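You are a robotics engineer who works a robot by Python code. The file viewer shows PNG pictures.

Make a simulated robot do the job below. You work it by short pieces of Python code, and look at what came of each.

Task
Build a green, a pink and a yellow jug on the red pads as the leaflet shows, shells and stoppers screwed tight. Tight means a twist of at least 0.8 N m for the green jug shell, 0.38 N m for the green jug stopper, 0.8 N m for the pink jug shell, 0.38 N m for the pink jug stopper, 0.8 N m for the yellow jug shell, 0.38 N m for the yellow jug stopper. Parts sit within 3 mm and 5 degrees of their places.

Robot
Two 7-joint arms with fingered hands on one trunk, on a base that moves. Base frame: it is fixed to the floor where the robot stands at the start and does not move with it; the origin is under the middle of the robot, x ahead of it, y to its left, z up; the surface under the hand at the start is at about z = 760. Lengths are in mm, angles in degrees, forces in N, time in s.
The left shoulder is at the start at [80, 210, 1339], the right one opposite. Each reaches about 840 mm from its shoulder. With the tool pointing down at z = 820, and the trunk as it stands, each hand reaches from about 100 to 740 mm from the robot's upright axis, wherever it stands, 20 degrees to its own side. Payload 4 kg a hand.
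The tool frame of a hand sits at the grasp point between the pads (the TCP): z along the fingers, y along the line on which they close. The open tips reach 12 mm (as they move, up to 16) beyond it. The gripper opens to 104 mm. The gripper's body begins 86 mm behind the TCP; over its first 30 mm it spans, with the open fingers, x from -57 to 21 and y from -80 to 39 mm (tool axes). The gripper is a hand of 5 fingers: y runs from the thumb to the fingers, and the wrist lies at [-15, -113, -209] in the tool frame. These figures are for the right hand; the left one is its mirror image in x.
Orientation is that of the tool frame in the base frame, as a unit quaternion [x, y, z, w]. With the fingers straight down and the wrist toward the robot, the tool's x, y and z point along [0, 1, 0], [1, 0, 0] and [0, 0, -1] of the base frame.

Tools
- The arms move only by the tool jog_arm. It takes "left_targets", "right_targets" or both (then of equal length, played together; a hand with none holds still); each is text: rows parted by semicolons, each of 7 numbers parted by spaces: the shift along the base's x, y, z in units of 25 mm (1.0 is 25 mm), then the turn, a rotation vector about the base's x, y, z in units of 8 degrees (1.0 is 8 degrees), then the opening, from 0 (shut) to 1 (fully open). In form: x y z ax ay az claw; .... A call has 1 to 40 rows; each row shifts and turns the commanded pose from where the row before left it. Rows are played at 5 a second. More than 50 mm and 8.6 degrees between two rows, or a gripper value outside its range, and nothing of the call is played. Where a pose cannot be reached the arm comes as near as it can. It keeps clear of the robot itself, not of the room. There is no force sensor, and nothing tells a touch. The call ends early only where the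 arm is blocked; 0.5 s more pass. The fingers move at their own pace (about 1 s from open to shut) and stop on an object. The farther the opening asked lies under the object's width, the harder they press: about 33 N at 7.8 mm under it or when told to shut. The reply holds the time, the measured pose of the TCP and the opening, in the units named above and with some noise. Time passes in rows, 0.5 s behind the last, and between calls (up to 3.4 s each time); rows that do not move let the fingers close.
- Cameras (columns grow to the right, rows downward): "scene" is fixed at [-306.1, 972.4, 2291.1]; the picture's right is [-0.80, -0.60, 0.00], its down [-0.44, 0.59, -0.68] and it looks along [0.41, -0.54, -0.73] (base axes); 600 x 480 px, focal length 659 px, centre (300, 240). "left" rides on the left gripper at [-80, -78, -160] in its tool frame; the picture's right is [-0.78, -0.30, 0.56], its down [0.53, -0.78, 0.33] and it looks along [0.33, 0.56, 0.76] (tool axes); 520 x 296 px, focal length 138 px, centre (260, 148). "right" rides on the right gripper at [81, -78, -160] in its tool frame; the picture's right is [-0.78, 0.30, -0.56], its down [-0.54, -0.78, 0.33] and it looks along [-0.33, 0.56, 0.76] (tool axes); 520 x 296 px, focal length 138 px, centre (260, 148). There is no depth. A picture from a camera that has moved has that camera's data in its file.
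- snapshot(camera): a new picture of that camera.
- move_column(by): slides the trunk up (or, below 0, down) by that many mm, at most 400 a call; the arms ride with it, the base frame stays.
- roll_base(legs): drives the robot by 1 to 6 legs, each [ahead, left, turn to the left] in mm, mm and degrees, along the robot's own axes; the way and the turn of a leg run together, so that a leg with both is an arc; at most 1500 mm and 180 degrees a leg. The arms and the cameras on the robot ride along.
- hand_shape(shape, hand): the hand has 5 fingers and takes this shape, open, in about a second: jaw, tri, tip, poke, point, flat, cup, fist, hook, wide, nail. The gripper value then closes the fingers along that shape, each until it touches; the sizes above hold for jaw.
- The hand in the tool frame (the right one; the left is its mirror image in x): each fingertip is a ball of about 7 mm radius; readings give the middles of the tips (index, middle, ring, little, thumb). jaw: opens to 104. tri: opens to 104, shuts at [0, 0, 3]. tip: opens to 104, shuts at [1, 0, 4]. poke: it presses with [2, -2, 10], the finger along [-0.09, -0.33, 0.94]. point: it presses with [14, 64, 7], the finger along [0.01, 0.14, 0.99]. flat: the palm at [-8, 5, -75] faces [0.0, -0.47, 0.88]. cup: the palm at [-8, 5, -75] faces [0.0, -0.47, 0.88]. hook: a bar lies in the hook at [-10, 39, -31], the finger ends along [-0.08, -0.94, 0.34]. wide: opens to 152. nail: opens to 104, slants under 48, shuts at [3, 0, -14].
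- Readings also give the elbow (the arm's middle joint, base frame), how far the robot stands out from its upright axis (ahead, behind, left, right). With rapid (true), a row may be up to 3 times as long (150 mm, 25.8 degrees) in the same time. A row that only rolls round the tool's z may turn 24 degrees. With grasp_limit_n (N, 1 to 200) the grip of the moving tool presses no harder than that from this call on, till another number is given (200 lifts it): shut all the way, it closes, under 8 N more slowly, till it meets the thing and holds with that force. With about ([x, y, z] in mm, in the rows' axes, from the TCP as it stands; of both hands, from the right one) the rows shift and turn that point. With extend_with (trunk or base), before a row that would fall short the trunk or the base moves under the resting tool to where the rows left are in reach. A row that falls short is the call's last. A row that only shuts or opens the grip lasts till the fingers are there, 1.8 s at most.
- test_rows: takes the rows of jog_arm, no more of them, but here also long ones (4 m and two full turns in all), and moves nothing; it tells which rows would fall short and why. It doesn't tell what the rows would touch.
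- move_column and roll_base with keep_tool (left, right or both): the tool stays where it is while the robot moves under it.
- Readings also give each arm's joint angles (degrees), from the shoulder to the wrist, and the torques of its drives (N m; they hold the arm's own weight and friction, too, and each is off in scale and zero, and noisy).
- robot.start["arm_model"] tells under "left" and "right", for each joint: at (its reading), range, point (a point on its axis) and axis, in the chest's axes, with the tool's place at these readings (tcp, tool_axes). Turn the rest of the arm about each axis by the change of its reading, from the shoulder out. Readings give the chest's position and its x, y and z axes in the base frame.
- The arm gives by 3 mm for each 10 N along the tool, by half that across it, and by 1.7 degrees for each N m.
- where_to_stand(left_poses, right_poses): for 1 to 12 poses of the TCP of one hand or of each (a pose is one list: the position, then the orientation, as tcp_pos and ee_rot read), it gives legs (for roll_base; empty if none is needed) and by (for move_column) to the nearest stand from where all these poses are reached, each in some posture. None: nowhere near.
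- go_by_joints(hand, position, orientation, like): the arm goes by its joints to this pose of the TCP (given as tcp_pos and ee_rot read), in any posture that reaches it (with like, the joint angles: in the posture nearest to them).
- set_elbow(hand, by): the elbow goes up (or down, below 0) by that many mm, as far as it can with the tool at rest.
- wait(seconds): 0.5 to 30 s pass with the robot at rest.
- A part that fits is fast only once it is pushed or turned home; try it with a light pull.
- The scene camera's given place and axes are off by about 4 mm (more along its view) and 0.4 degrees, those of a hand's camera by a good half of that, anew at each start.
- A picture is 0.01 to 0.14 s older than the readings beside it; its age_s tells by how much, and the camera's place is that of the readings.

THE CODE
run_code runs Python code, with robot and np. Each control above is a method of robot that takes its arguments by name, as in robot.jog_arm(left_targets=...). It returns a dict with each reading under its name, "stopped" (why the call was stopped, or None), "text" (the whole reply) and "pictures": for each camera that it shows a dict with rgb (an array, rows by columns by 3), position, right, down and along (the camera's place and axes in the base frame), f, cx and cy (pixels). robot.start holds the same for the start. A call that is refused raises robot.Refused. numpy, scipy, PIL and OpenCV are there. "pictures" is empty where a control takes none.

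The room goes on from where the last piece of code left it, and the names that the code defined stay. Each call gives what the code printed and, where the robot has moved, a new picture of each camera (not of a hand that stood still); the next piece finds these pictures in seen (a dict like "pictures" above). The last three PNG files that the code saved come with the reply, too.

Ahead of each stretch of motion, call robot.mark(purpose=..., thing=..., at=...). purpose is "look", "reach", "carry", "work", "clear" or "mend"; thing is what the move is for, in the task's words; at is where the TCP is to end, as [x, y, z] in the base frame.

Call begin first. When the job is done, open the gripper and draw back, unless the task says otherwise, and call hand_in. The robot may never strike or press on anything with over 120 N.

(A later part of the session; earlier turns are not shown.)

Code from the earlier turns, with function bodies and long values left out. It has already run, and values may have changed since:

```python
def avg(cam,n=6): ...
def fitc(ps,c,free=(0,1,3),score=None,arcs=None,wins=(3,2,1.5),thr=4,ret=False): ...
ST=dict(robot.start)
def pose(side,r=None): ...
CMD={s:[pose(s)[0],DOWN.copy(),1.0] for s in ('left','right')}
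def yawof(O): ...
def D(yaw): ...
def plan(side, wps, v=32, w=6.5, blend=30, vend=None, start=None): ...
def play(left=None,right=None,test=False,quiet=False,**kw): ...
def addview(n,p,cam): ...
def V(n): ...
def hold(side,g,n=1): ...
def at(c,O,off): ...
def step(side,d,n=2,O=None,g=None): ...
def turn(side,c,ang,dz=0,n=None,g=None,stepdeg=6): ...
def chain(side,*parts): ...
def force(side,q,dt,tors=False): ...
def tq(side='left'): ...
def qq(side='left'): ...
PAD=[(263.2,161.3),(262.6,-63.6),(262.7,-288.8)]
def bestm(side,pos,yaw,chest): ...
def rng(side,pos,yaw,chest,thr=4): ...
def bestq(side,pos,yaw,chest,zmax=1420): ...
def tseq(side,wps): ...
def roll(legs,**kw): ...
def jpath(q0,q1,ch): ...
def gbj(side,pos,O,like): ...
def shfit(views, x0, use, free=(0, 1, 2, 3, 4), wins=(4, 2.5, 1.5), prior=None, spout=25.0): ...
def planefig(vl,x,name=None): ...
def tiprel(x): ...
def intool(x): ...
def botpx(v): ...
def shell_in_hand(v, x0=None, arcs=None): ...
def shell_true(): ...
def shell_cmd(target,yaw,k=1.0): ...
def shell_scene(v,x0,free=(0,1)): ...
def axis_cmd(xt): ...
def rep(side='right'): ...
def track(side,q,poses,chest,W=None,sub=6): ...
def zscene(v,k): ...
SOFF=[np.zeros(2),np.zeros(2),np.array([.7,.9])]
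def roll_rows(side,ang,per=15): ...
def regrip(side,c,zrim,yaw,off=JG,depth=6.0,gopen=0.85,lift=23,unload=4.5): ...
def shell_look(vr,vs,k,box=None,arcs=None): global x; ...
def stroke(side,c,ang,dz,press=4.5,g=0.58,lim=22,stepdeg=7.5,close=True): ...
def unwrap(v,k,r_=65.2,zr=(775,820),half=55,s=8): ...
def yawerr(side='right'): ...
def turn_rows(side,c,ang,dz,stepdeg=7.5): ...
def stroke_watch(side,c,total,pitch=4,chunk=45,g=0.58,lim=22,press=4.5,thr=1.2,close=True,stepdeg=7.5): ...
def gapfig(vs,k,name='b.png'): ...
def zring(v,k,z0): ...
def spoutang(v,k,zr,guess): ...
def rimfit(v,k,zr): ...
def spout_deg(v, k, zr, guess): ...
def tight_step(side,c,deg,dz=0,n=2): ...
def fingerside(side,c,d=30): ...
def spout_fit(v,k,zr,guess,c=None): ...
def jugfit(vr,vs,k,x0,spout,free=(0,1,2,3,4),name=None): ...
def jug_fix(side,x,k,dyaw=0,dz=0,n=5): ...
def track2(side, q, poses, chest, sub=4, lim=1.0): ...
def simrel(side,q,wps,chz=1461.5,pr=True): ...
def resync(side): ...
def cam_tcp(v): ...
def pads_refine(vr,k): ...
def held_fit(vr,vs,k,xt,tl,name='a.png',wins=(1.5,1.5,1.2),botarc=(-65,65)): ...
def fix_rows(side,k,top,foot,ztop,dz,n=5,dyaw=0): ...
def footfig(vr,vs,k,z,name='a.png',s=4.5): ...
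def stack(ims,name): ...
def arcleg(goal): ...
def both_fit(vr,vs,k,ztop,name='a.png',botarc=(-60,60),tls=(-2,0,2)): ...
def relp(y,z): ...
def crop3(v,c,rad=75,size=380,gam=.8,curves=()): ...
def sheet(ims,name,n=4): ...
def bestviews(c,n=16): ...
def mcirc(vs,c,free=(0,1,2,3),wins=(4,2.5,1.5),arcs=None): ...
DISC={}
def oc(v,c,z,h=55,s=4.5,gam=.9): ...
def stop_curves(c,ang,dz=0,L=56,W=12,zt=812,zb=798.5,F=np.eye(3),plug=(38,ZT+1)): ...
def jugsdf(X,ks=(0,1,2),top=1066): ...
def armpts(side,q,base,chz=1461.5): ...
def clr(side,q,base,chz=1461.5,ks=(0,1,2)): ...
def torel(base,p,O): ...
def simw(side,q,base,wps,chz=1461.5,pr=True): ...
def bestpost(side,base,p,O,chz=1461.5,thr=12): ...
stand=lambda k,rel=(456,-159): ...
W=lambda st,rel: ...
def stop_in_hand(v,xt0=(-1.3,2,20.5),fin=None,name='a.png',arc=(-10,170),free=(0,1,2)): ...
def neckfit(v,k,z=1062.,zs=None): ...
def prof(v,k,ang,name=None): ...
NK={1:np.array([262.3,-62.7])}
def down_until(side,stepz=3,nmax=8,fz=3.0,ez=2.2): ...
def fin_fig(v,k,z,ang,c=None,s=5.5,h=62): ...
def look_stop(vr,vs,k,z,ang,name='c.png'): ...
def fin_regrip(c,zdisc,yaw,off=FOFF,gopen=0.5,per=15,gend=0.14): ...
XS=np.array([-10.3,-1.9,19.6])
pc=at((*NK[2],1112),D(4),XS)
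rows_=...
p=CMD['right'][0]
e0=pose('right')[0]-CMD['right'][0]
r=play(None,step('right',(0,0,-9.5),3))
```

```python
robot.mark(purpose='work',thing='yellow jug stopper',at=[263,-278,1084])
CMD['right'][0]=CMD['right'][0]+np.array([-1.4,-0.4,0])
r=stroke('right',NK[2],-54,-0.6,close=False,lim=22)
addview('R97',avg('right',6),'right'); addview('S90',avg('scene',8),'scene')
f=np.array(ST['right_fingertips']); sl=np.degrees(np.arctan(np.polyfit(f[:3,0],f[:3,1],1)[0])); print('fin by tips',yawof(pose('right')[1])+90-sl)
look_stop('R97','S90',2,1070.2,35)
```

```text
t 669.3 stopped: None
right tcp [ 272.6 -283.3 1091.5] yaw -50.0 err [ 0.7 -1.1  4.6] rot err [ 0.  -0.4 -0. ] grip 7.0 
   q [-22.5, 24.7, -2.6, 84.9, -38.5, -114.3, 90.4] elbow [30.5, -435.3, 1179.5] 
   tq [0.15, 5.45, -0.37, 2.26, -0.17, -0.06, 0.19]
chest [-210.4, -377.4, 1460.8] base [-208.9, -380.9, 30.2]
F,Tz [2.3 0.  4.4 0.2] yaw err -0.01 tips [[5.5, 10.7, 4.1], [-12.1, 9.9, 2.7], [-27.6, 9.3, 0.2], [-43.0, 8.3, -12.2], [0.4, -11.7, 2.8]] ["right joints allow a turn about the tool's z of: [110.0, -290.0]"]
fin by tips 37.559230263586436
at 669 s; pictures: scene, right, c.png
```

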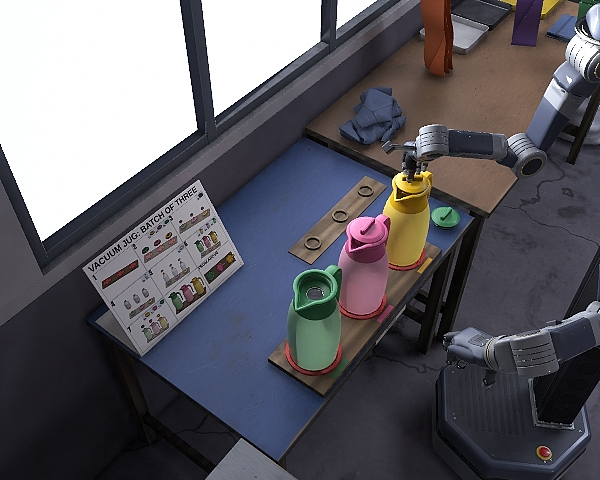

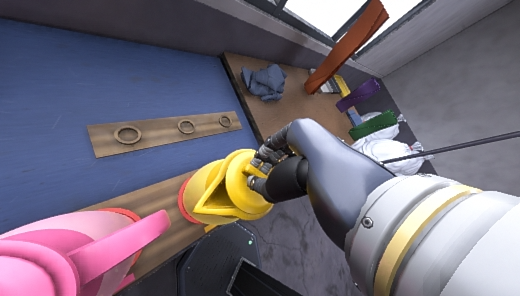

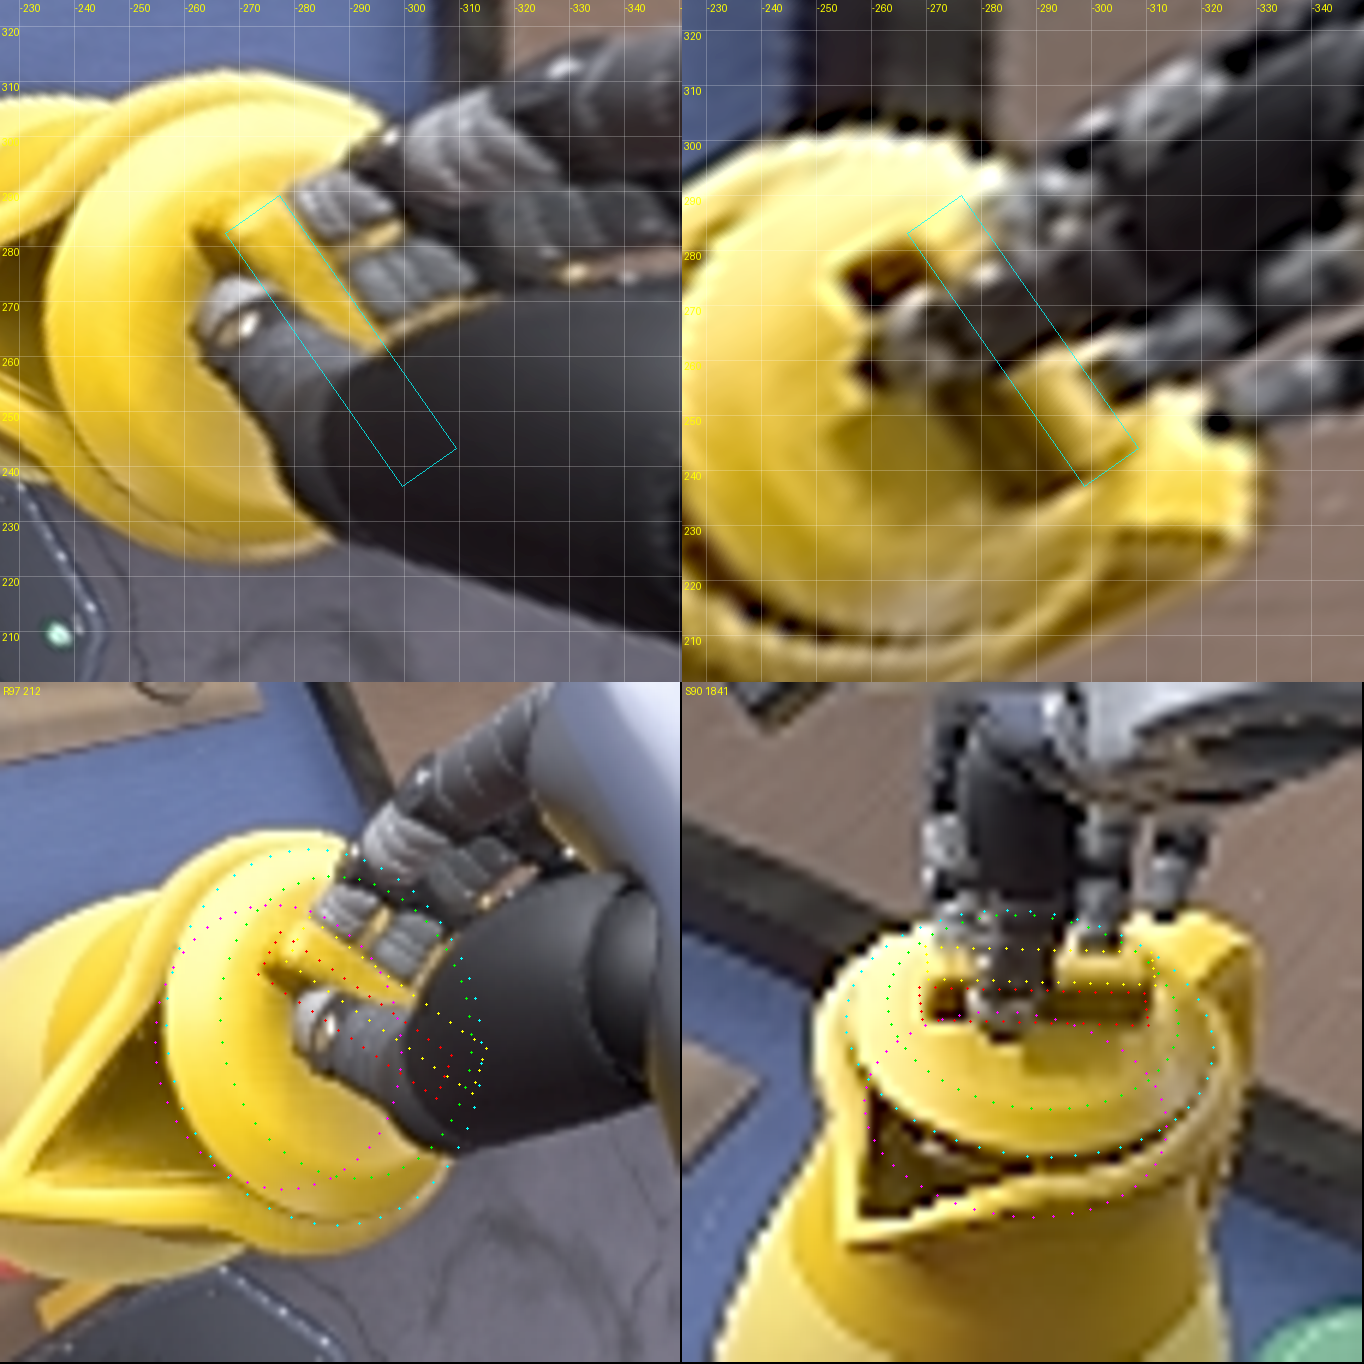

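```python
FOFF=(-10.5,-1.3,0)
r=play(None,fin_regrip(NK[2],1070.4,127,off=FOFF)); t0=tq('right')
if not(r['stopped'] or 'out of reach' in r['text']):
    r=stroke('right',NK[2],-177,-2.0,g=0.0,lim=22,press=2.5)
    print(r['stopped'],'out of reach' in r['text'])
addview('R98',avg('right',6),'right'); addview('S91',avg('scene',8),'scene')
def fin_tips():
    f=np.array(ST['right_fingertips']); return yawof(pose('right')[1])+90-np.degrees(np.arctan(np.polyfit(f[:3,0],f[:3,1],1)[0]))
print('fin by tips',fin_tips())
look_stop('R98','S91',2,1068.3,38)
```

```text
t 674.0 stopped: None
right tcp [ 254.1 -295.3 1090.9] yaw 127.2 err [ 0.5 -1.6  0.5] rot err [0.1 0.4 0.2] grip 34.2 
   q [9.5, 27.1, -0.4, 81.4, 39.9, -114.4, -90.9] elbow [76.5, -480.3, 1185.1] 
   tq [0.47, 7.74, -0.78, 3.45, 0.49, 0.01, 0.13]
chest [-208.0, -376.5, 1461.3] base [-208.9, -380.8, 30.2]
t 679.9 stopped: None
right tcp [ 272.2 -281.4 1089.5] yaw -50.0 err [0.5 1.2 3.6] rot err [-0.1 -0.8 -0. ] grip 18.1 
   q [-21.8, 24.4, -3.8, 84.7, -38.3, -114.3, 91.0] elbow [30.9, -437.9, 1180.7] 
   tq [1.31, 5.48, -0.32, 1.1, -0.26, -0.27, 0.03]
chest [-211.3, -377.1, 1461.4] base [-208.8, -380.8, 30.2]
F,Tz [-0.   5.1  4.9 -0.1] yaw err -0.01 tips [[3.8, 12.4, 3.8], [-10.7, 22.0, 2.3], [-26.0, 14.9, -0.2], [-43.3, 17.7, -12.2], [0.7, -9.6, 2.3]] ["right joints allow a turn about the tool's z of: [110.0, -290.0]"]
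None False
fin by tips 44.49216495388387
at 680 s; pictures: scene, right, c.png
```

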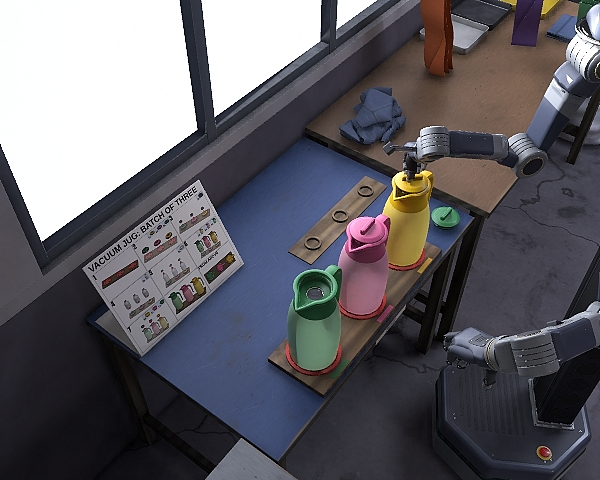

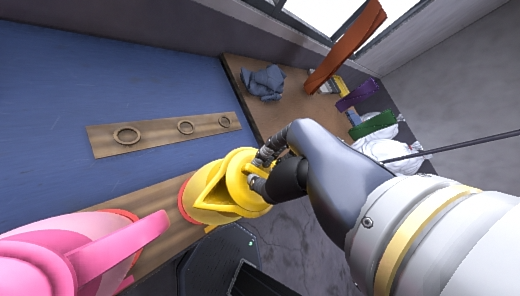

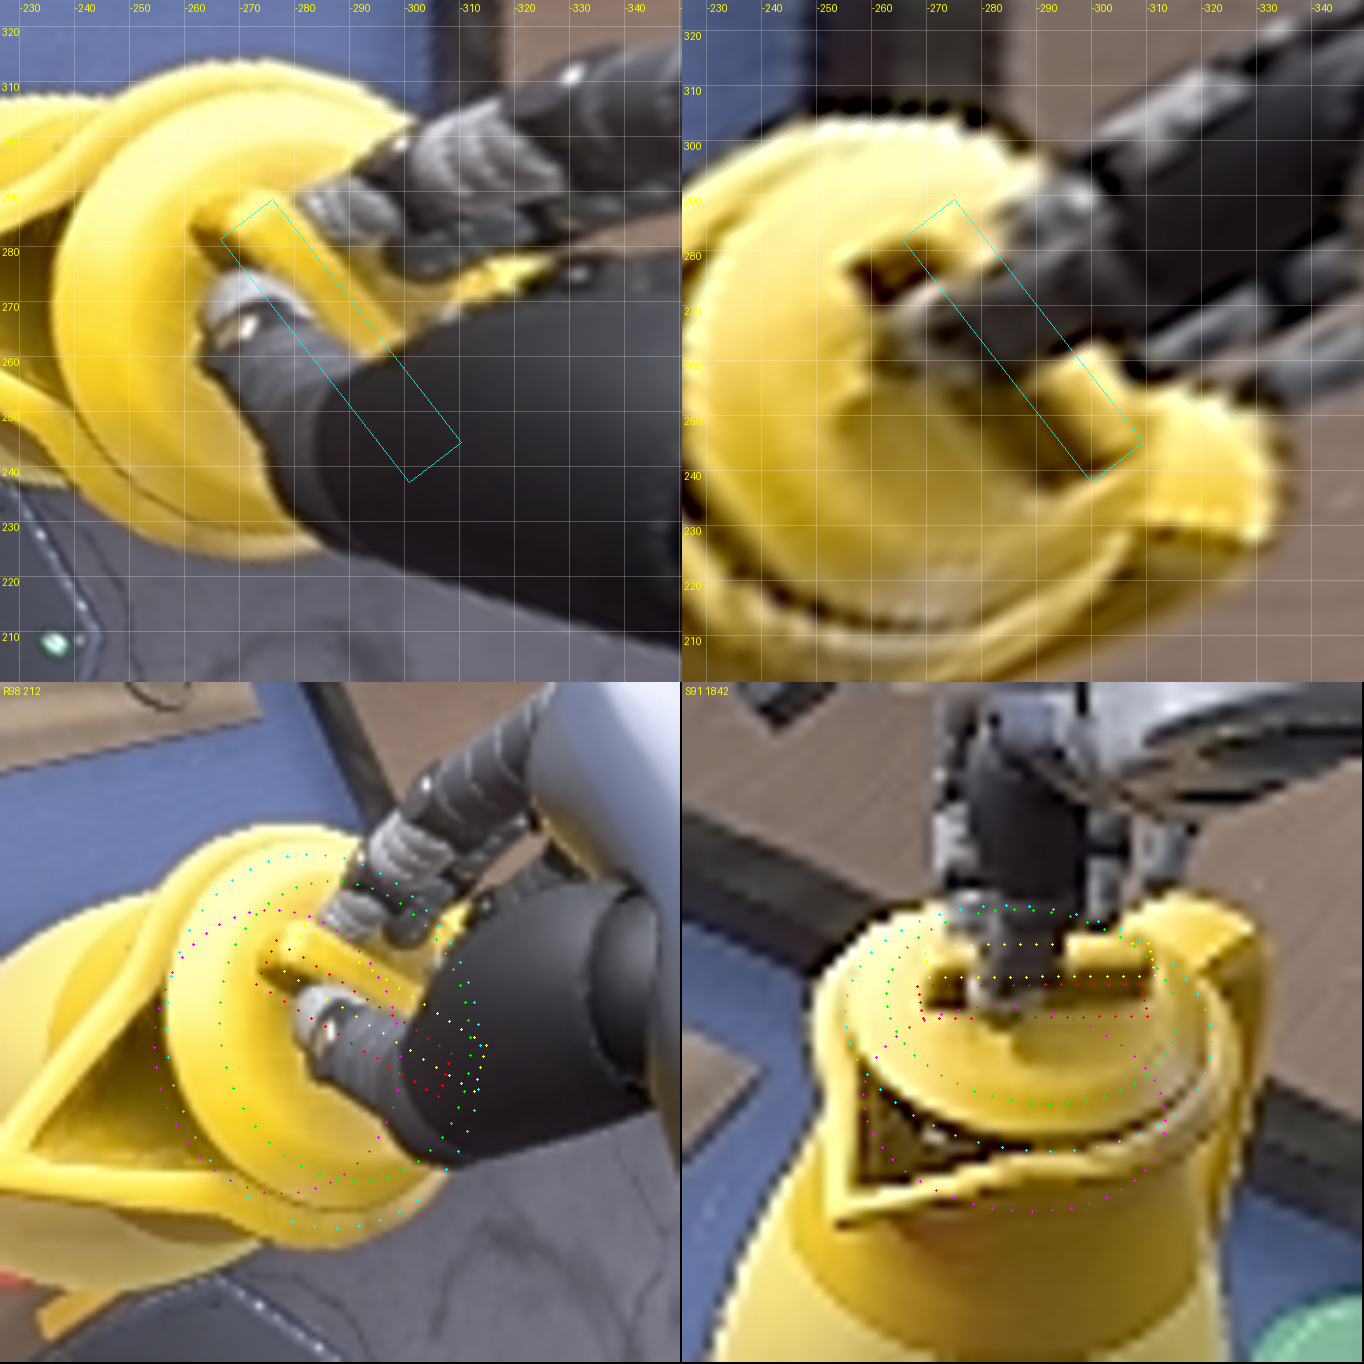

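```python
p,O,g=CMD['right']
rows_=chain('right',lambda:step('right',(-1.6,1.9,0),1),lambda:fin_regrip(NK[2],1069.2,130,off=FOFF))
r=play(None,rows_); t0=tq('right')
r=play(None,hold('right',0.0,1),grasp_limit_n=28); print(ST['right_fingertips'])
r=stroke('right',NK[2],-112,-5.5,close=False,lim=28)
print('fin by tips',fin_tips())
addview('R99',avg('right',6),'right'); addview('S92',avg('scene',8),'scene')
look_stop('R99','S92',2,1067,107)
```

```text
t 684.5 stopped: None
right tcp [ 253.6 -295.1 1087.6] yaw 130.0 err [-0.3 -0.9 -1.6] rot err [ 0.2  0.4 -0. ] grip 40.4 
   q [8.7, 27.5, 0.6, 80.2, 39.3, -115.5, -93.8] elbow [76.2, -473.8, 1185.6] 
   tq [-0.03, 9.41, -0.53, 3.64, 0.59, -0.01, 0.21]
chest [-207.1, -378.0, 1462.2] base [-208.9, -380.9, 30.2]
t 685.4 stopped: None
right tcp [ 253.3 -294.9 1088.2] yaw 129.8 err [-0.6 -0.7 -1. ] rot err [ 0.2  0.5 -0.2] grip 25.2 
   q [8.6, 27.6, 0.6, 80.1, 39.3, -115.5, -93.5] elbow [76.2, -473.8, 1185.6] 
   tq [0.53, 8.74, -0.27, 3.4, 0.11, 0.04, 0.13]
chest [-209.0, -376.2, 1462.0] base [-208.9, -380.8, 30.2]
[[6.1, 12.8, 5.5], [-11.0, 24.2, 4.1], [-27.4, 14.4, 0.6], [-41.3, 17.0, -11.5], [-0.1, -21.9, 3.2]]
t 689.0 stopped: None
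right tcp [ 262.4 -276.7 1087. ] yaw 18.0 err [1.6 1.3 3.3] rot err [ 0.7 -0.2 -0. ] grip 4.2 
   q [-11.2, 4.2, -3.0, 108.4, -15.4, -78.4, 25.4] elbow [-31.0, -519.6, 1162.2] 
   tq [1.0, 2.01, 0.12, 1.25, -0.75, -0.44, 0.03]
chest [-211.2, -377.5, 1461.2] base [-208.9, -380.8, 30.2]
F,Tz [-0.7  4.6  7.9 -0. ] yaw err -0.02 tips [[6.8, 3.2, 3.3], [-11.3, 7.0, 4.4], [-27.8, 11.3, -0.4], [-43.5, 2.8, -12.0], [1.3, -17.8, 3.1]] ["right joints allow a turn about the tool's z of: [180.0, -230.0]"]
fin by tips 121.13152465629746
at 689 s; pictures: scene, right, c.png
```

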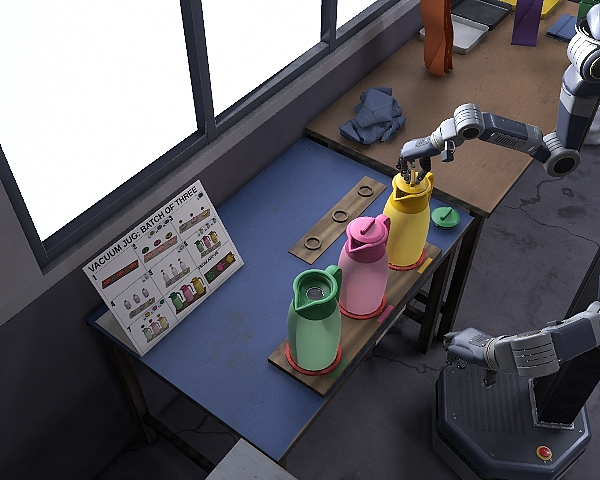

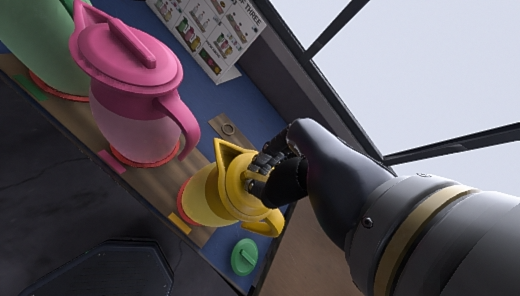

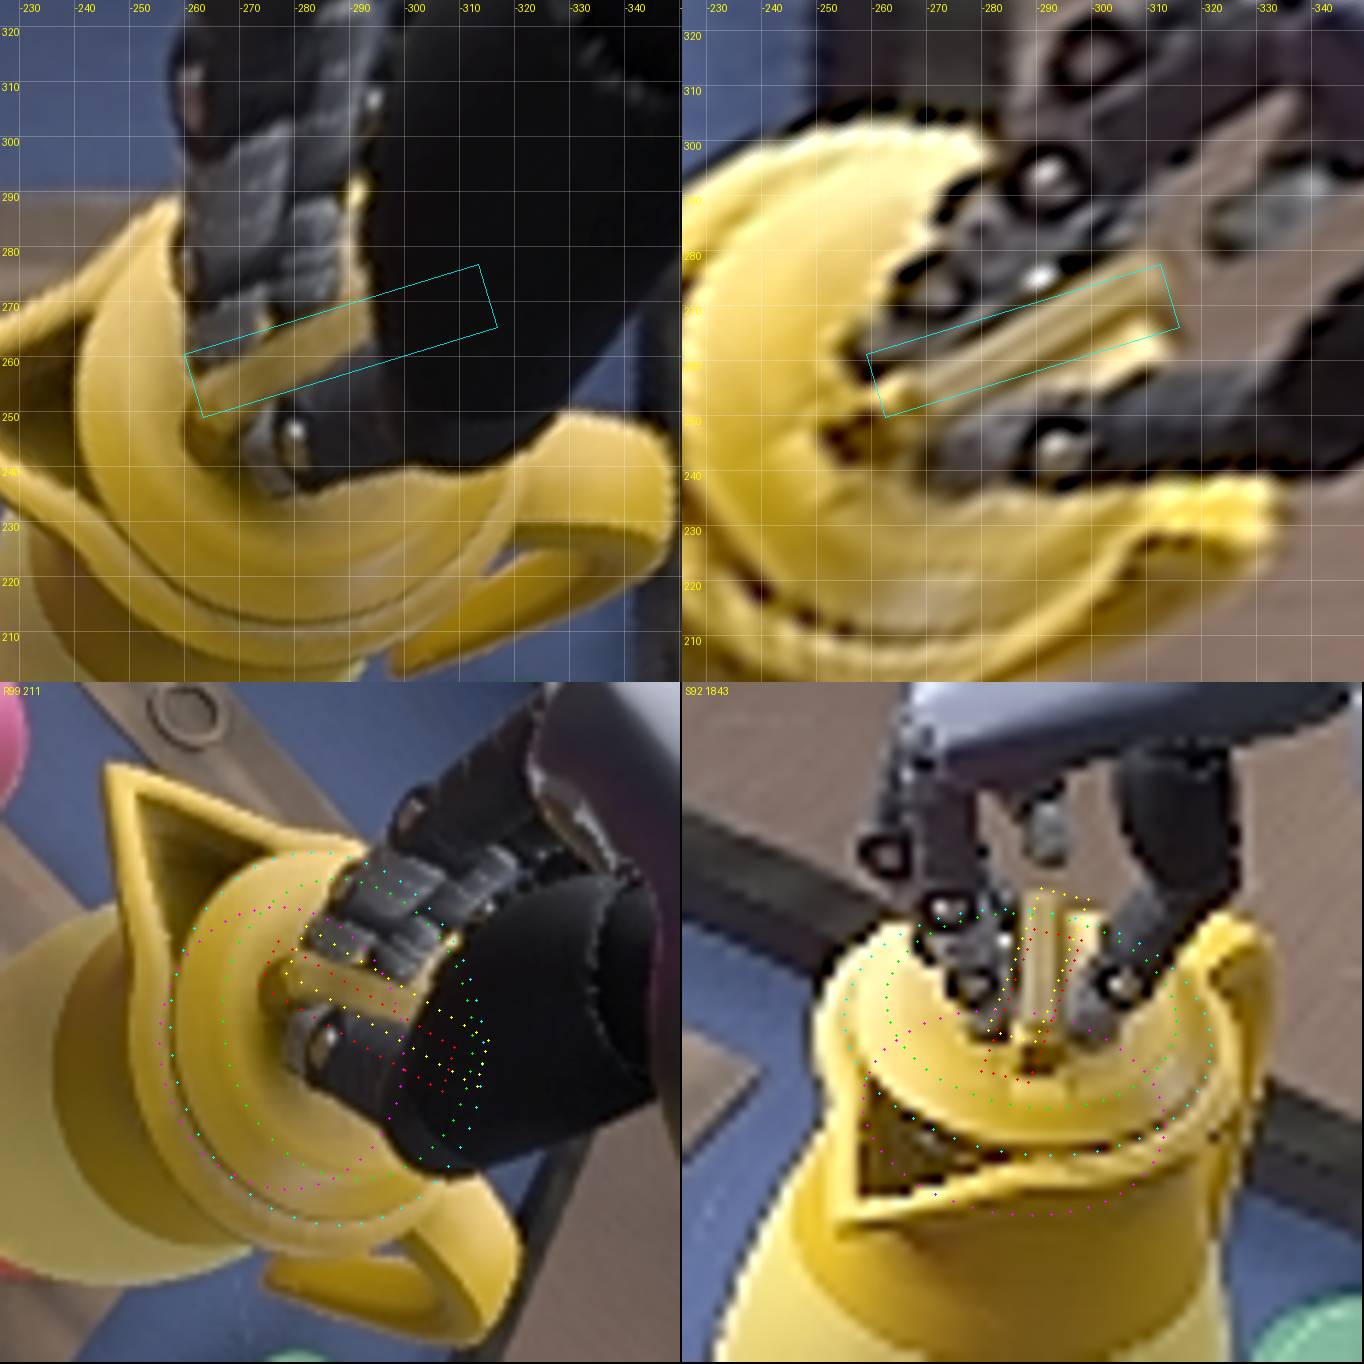

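```python
def Tz(): return force('right',qq('right'),tq('right')-t0,True)[0][3]
tight_step('right',NK[2],20,dz=-3,n=3); print('fin',fin_tips())
for i in range(6):
    if Tz()>0.68: break
    tight_step('right',NK[2],8,dz=0,n=2); print('fin',fin_tips())
addview('R100',avg('right',6),'right'); addview('S93',avg('scene',8),'scene')
look_stop('R100','S93',2,1066.5,90); spout_fit('S93',2,1058,90,np.array(PAD[2])+SOFF[2]).save('b.png'); print(zring('S93',2,790))
```

```text
yaw -1.6 err 0.38 pos err [-0.4  3.7  6.3] z 1087.0 tq [1.84, 1.35, 0.68, -0.12, -0.71, -1.1, 0.18] F [-0.6  6.5 11.2  0.2] grip 5.3 [[6.0, 2.1, 2.5], [-11.6, 8.5, 2.6], [-27.1, 13.0, 0.7], [-43.5, 2.8, -12.0], [-1.6, -18.7, 1.5]] None
fin 106.6435890047183
yaw -9.8 err 0.18 pos err [0.9 3.  5.4] z 1086.1 tq [1.65, 0.68, 0.72, -0.93, -0.37, -1.24, 0.2] F [-0.7  6.6 13.6  0.2] grip 4.2 [[5.0, 1.2, 3.3], [-10.3, 8.2, 2.8], [-26.9, 14.0, 1.4], [-43.5, 2.8, -12.0], [-3.3, -20.1, 1.6]] None
fin 102.00893760468655
yaw -17.2 err 0.75 pos err [2.1 3.7 5.7] z 1086.4 tq [1.7, 1.08, 1.2, -0.78, -0.31, -1.25, 0.33] F [-0.6  6.9 13.4  0.4] grip 5.3 [[5.4, -0.4, 2.5], [-10.4, 7.3, 2.9], [-26.7, 14.8, 0.6], [-43.5, 2.8, -12.0], [-4.1, -19.4, 2.5]] None
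fin 98.08798790999792
yaw -25.2 err 0.84 pos err [2.  2.  6.2] z 1086.9 tq [1.89, 1.22, 1.18, -0.05, -0.28, -1.36, 0.49] F [ 0.7  6.8 11.6  0.6] grip 4.0 [[5.4, -0.4, 2.5], [-10.4, 8.0, 4.1], [-27.7, 16.4, 0.8], [-43.5, 2.8, -12.0], [-3.8, -20.2, 2.8]] None
fin 91.73020631405065
yaw -32.6 err 1.39 pos err [2.3 2.1 5.8] z 1086.5 tq [1.61, 1.97, 1.11, -0.22, -0.08, -1.31, 0.59] F [ 0.7  6.1 11.8  0.7] grip 4.6 [[6.5, -0.8, 1.9], [-10.4, 8.0, 4.1], [-27.0, 15.8, 0.7], [-43.5, 2.8, -12.0], [-3.7, -21.1, 2.1]] None
fin 83.74720240492358
yaw -41.7 err 0.26 pos err [ 2.2 -0.4  6.2] z 1086.9 tq [1.21, 3.27, 0.01, 0.63, 0.66, 0.15, 0.27] F [-2.8  4.2 12.1  0.1] grip 4.0 [[6.2, 3.0, 4.6], [-11.3, 7.2, 3.9], [-27.1, 10.1, -0.9], [-43.5, 2.8, -12.0], [1.7, -18.8, 1.9]] None
fin 60.32117324662174
yaw -49.4 err 0.60 pos err [1.6 0.2 6.2] z 1086.9 tq [0.56, 4.05, 0.12, 0.28, 0.66, 0.25, 0.51] F [-3.1  3.2 12.5  0.3] grip 3.8 [[6.1, 2.1, 4.0], [-9.9, 8.0, 4.2], [-27.3, 12.0, 0.3], [-43.5, 2.8, -12.0], [-0.3, -19.3, 3.0]] None
fin 57.06038406505314
787.7
at 695 s; pictures: scene, right, c.png, b.png
```

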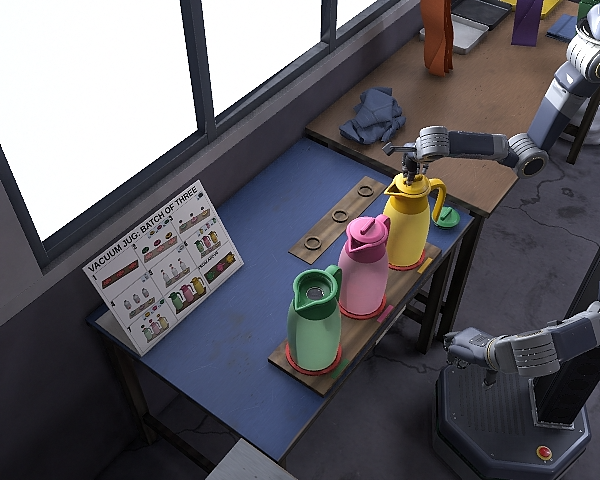

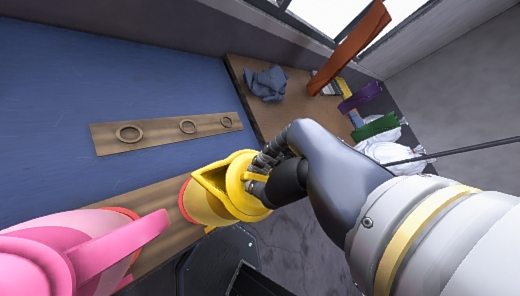

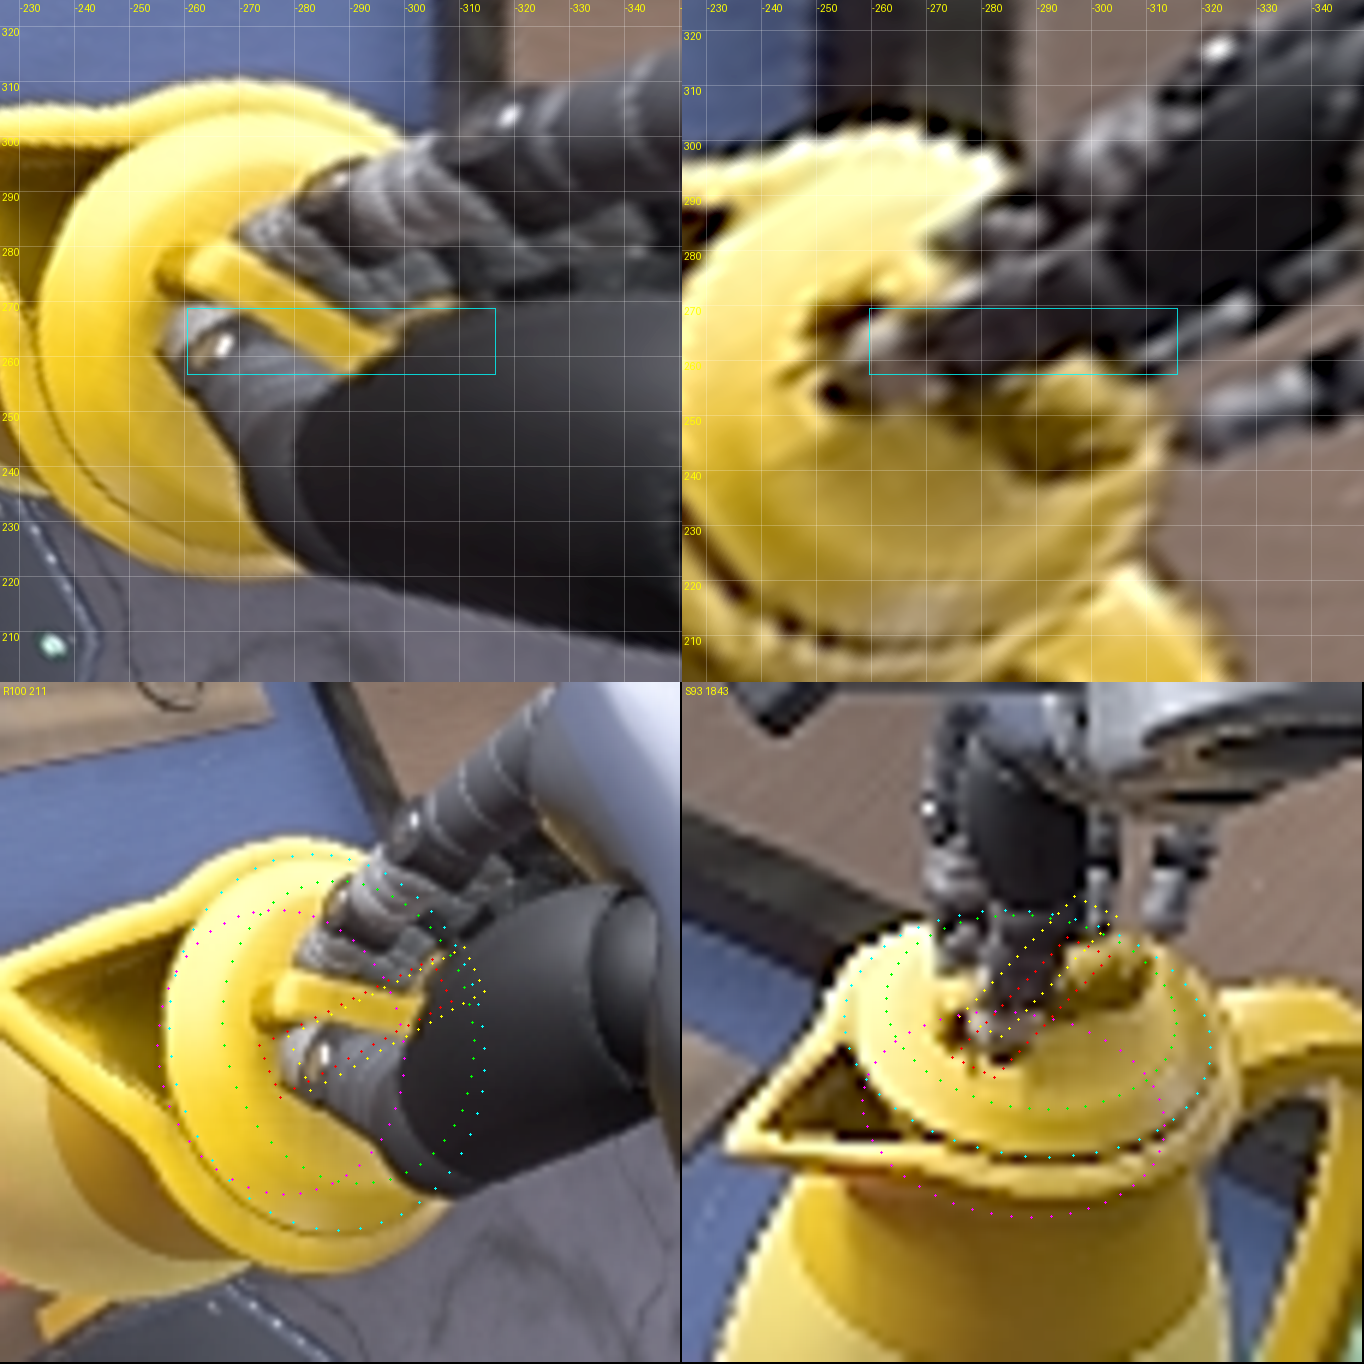

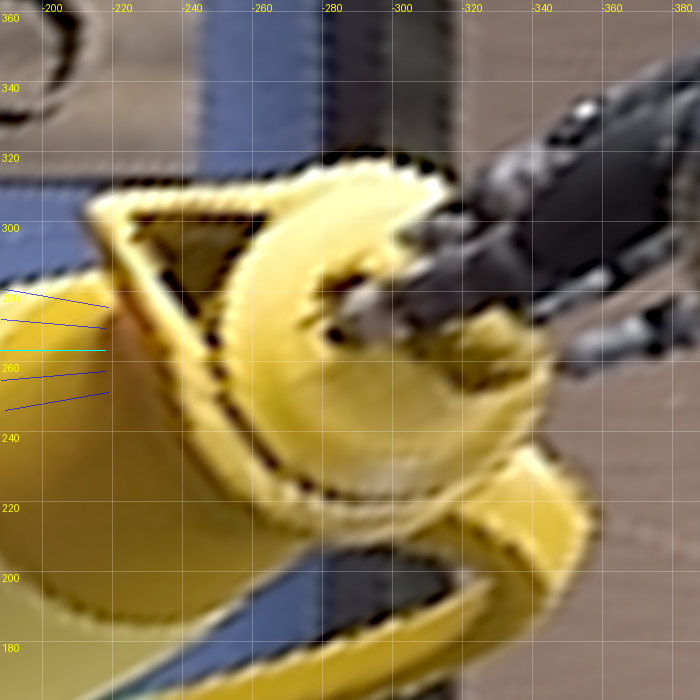

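```python
robot.mark(purpose='mend',thing='yellow jug',at=[265,-284,1058])
g=at((*PAD[2],1057.5),D(-17),(-5,-1.5,0))
rows_=chain('right',lambda:turn('right',NK[2],8,dz=7.5,n=2),lambda:hold('right',0.85,1),
   lambda:step('right',np.r_[(g-CMD['right'][0])[:2],-6],4,O=D(-17)),lambda:step('right',g-CMD['right'][0],3))
r=play(None,rows_); t0=tq('right'); print(r['stopped'],'out of reach' in r['text'],ST['right_fingertips'])
addview('R101',avg('right',6),'right'); addview('S94',avg('scene',8),'scene')
print(zring('S94',2,790))
sheet([spout_fit('R101',2,1058,61),spout_fit('S94',2,1058,61,np.array(PAD[2])+SOFF[2]),fin_fig('R101',2,1088,61),fin_fig('S94',2,1088,61,NK[2]+SOFF[2])],'a.png',2)
```

```text
t 698.7 stopped: None
right tcp [ 267.7 -285.9 1055.7] yaw -17.2 err [ 2.1 -1.4 -1.8] rot err [ 0.2 -0.3 -0.2] grip 129.8 
   q [-17.9, 9.7, -6.0, 96.4, -33.9, -91.9, 66.1] elbow [-14.5, -499.0, 1163.8] 
   tq [0.41, 6.38, -0.58, 4.74, -0.78, 0.52, 0.2]
chest [-209.7, -377.3, 1462.3] base [-208.8, -380.8, 30.2]
None False [[6.0, 70.8, -4.5], [-10.5, 71.9, -3.2], [-26.9, 72.5, -7.4], [-42.5, 66.7, -26.8], [0.6, -72.2, -6.1]]
788.1
at 699 s; pictures: scene, right, a.png
```

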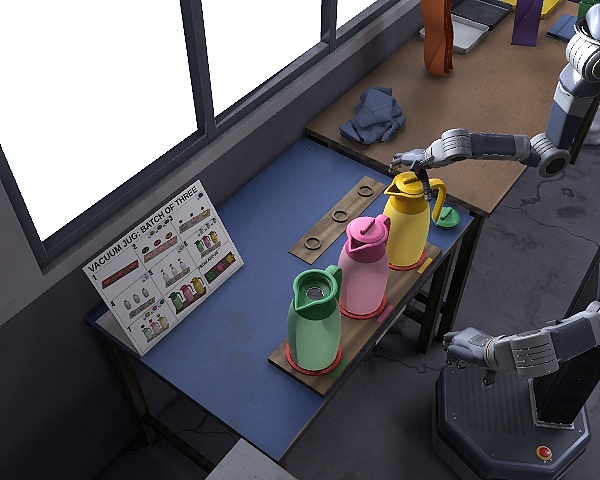

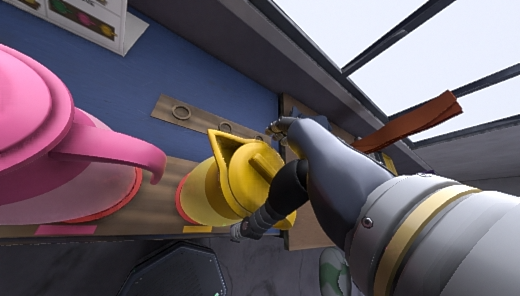

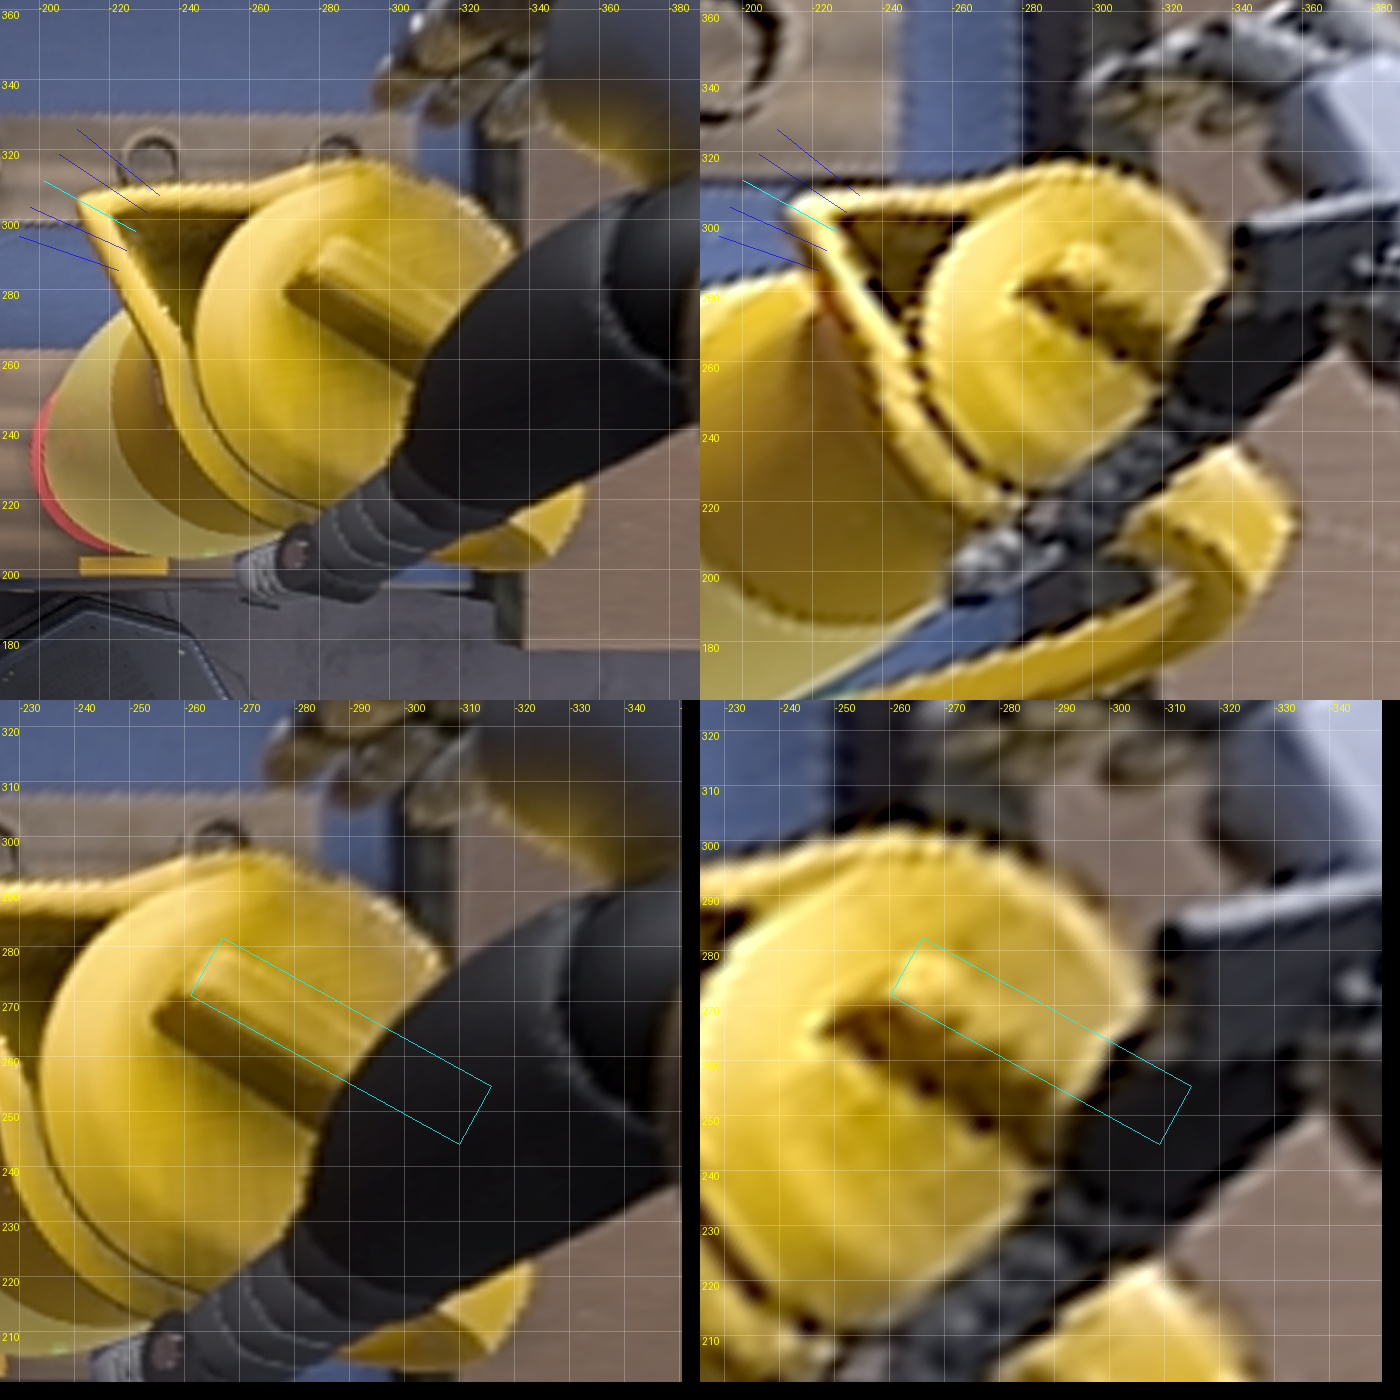

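```python
CMD['right'][0]=CMD['right'][0]+np.array([1.5,-1.0,-1.0])
g=at((*NK[2],1057.5),D(-17),(-5,-1.5,0))
r=play(None,chain('right',lambda:step('right',g-CMD['right'][0],1),lambda:hold('right',0.56,1)),grasp_limit_n=28); print(ST['right_fingertips']); t0=tq('right')
r=play(None,chain('right',lambda:step('right',(0,0,2.5),1),lambda:turn_rows('right',NK[2],29,0,5)),quiet=True)
P_,O_=pose('right'); print('yaw %.1f err %.2f'%(yawof(O_),yawerr('right')),np.round(P_-CMD['right'][0],1),ST['right_joint torques'],ST['right_grip_width']); rep('right')
addview('R102',avg('right',6),'right'); addview('S95',avg('scene',8),'scene')
print(zring('S95',2,790))
sheet([spout_fit('R102',2,1058,90),spout_fit('S95',2,1058,90,np.array(PAD[2])+SOFF[2]),fin_fig('R102',2,1088,90),fin_fig('S95',2,1088,90,NK[2]+SOFF[2])],'a.png',2)
```

```text
t 700.1 stopped: None
right tcp [ 263.1 -284.  1058.4] yaw -17.2 err [-2.6  0.1  0.9] rot err [ 0.3  0.1 -0.2] grip 97.7 
   q [-18.1, 10.0, -6.0, 96.5, -33.5, -92.5, 66.1] elbow [-12.9, -497.5, 1163.3] 
   tq [1.4, 6.05, 0.12, 3.81, -1.04, 0.63, 0.13]
chest [-211.0, -376.9, 1461.5] base [-208.9, -380.8, 30.2]
[[6.1, 57.5, 2.9], [-10.9, 56.4, 4.0], [-27.6, 53.5, 0.2], [-43.2, 52.0, -16.1], [-0.9, -56.3, 1.7]]
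yaw 11.1 err -0.88 [-0.5  0.4 -1.9] [-0.44, 6.02, -1.14, 5.91, -0.45, 1.46, 0.11] 95.4
F,Tz [ 1.  -3.4 -4.6 -0.2] yaw err -0.88 tips [[5.0, 55.7, 3.7], [-11.3, 54.0, 3.9], [-28.3, 50.0, -0.2], [-43.1, 49.2, -15.2], [-1.0, -58.5, 2.0]] ["right joints allow a turn about the tool's z of: [170.0, -230.0]"]
789.7
at 702 s; pictures: scene, right, a.png
```

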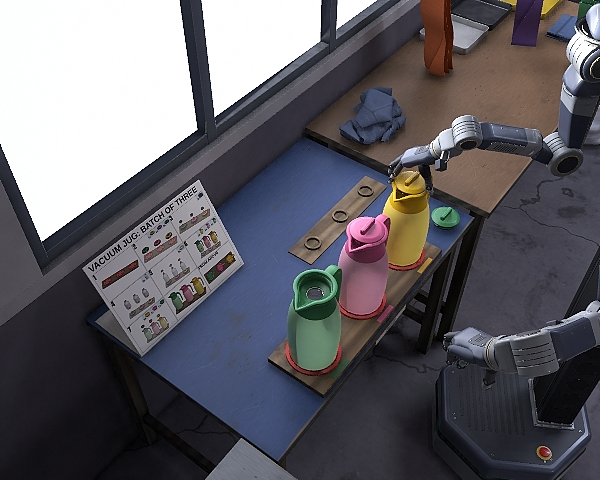

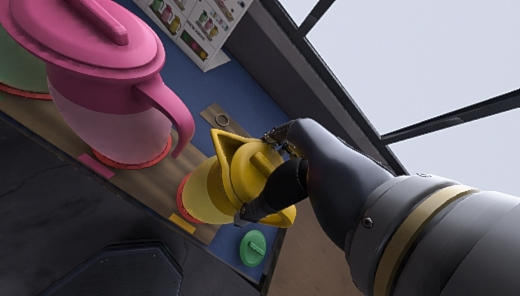

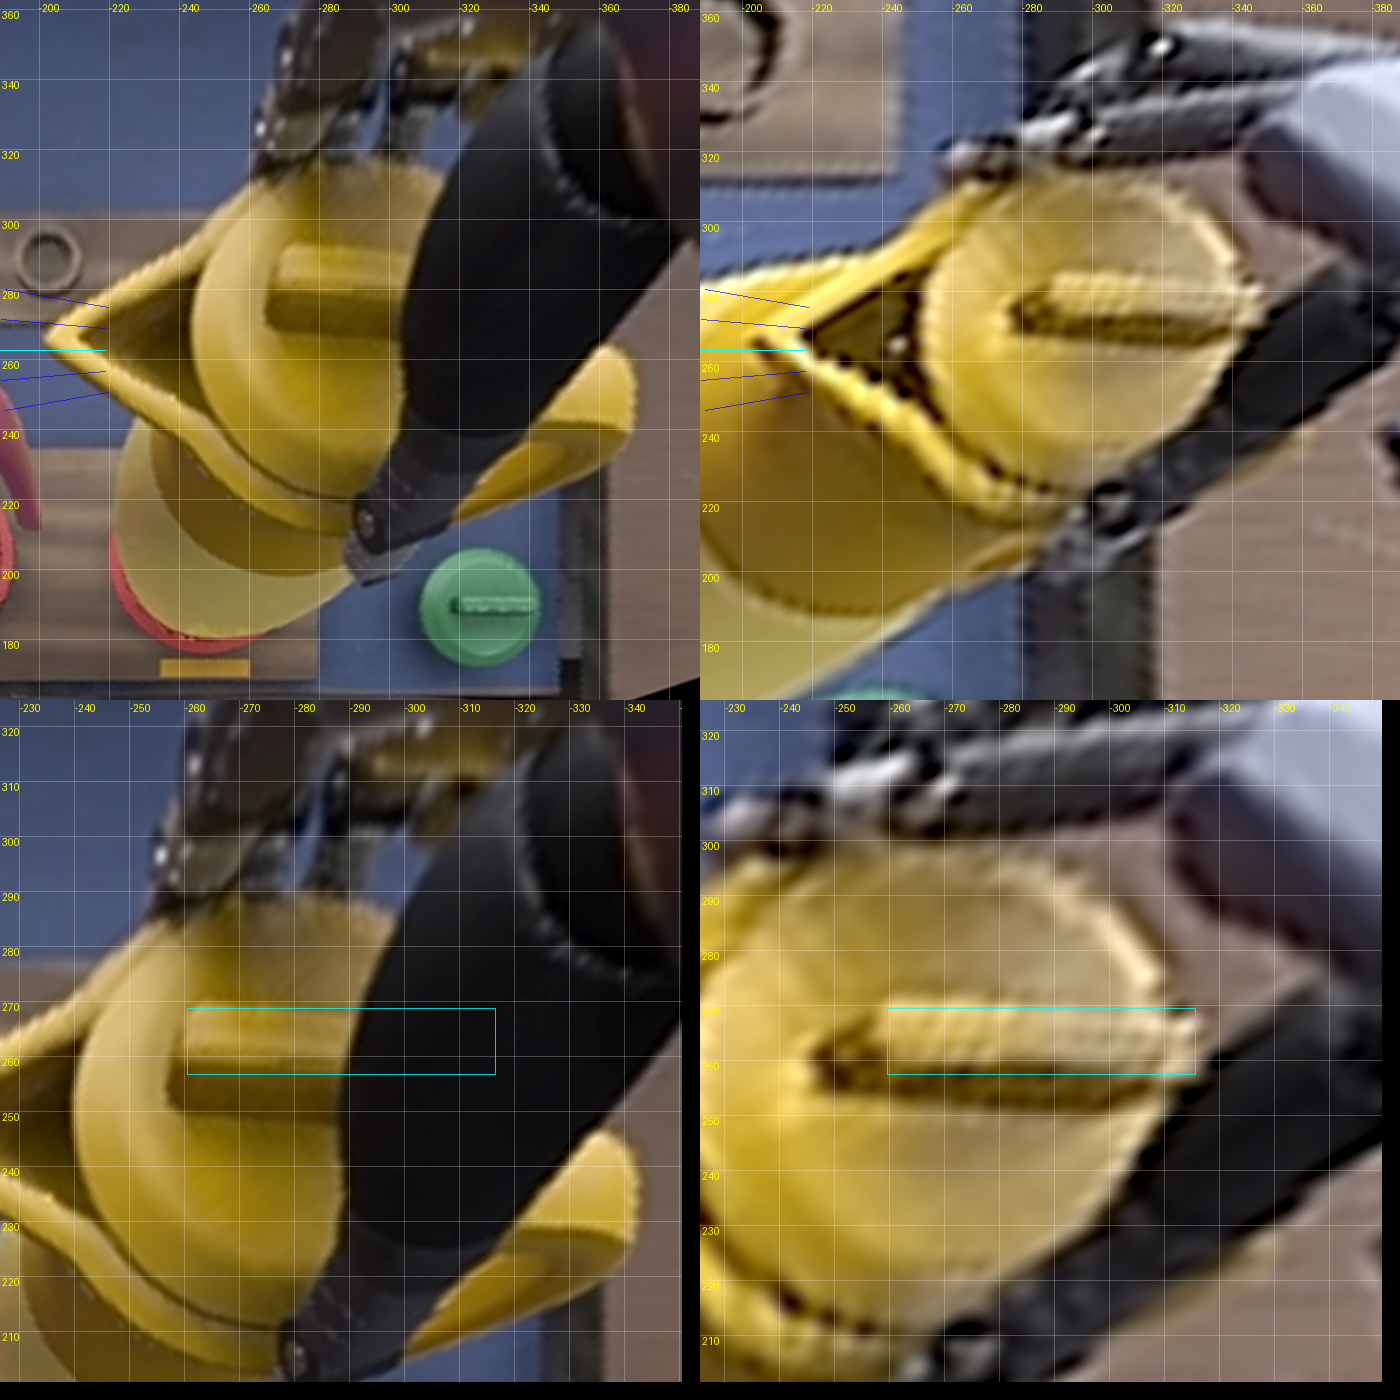

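```python
rows_=chain('right',lambda:turn('right',NK[2],3,n=2),lambda:step('right',(0,0,-3),1),lambda:hold('right',0.85,1))
r=play(None,rows_,quiet=True)
OG=D(0); gg=at((*DISC[0][:2],809.8),OG,(-10,-1.5,0))
robot.mark(purpose='reach',thing='green jug stopper',at=[float(v) for v in np.round(gg)])
p=CMD['right'][0]
rows_=plan('right',[(np.r_[p[:2],1125],None,None,20),(np.array([240,-400,1132.]),D(5),0.4),(np.r_[gg[:2],1085],OG,0.26),(gg+[0,0,110],None,None),(gg+[0,0,24],None,None,18)],v=30,w=8)
b=np.array(ST['robot x, y, heading'],float)
out=track2('right',qq('right'),[torel(b,a[0],a[1]) for a in rows_],np.array([2.5,0,1461.5]))
print([min(clr('right',o[0],b).values()) for o in out],[int(jugsdf(np.array([a[0]+a[1]@t for t in ((6,50,5),(-43,50,-12),(0,-50,5),(-27,50,0))])).min()-7) for a in rows_])
r=play(None,rows_,test=True)
```

```text
[20, 34, 53, 71, 81, 85, 87, 90, 96, 92, 86, 84, 75, 62, 57, 57, 57, 57, 57, 57, 57, 57, 57, 57] [-5, -1, 17, 35, 45, 49, 51, 59, 67, 58, 59, 67, 69, 70, 70, 70, 70, 70, 70, 70, 74, 81, 88, 91]
24 rows; every row is in reach
right fingertips at the last pose, as now bent (base frame): [[292.0, -483.0, 838.0], [292.0, -500.0, 837.0], [293.0, -517.0, 841.0], [288.0, -532.0, 859.0], [149.0, -488.0, 837.0]]
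at 704 s; pictures: scene, right
```

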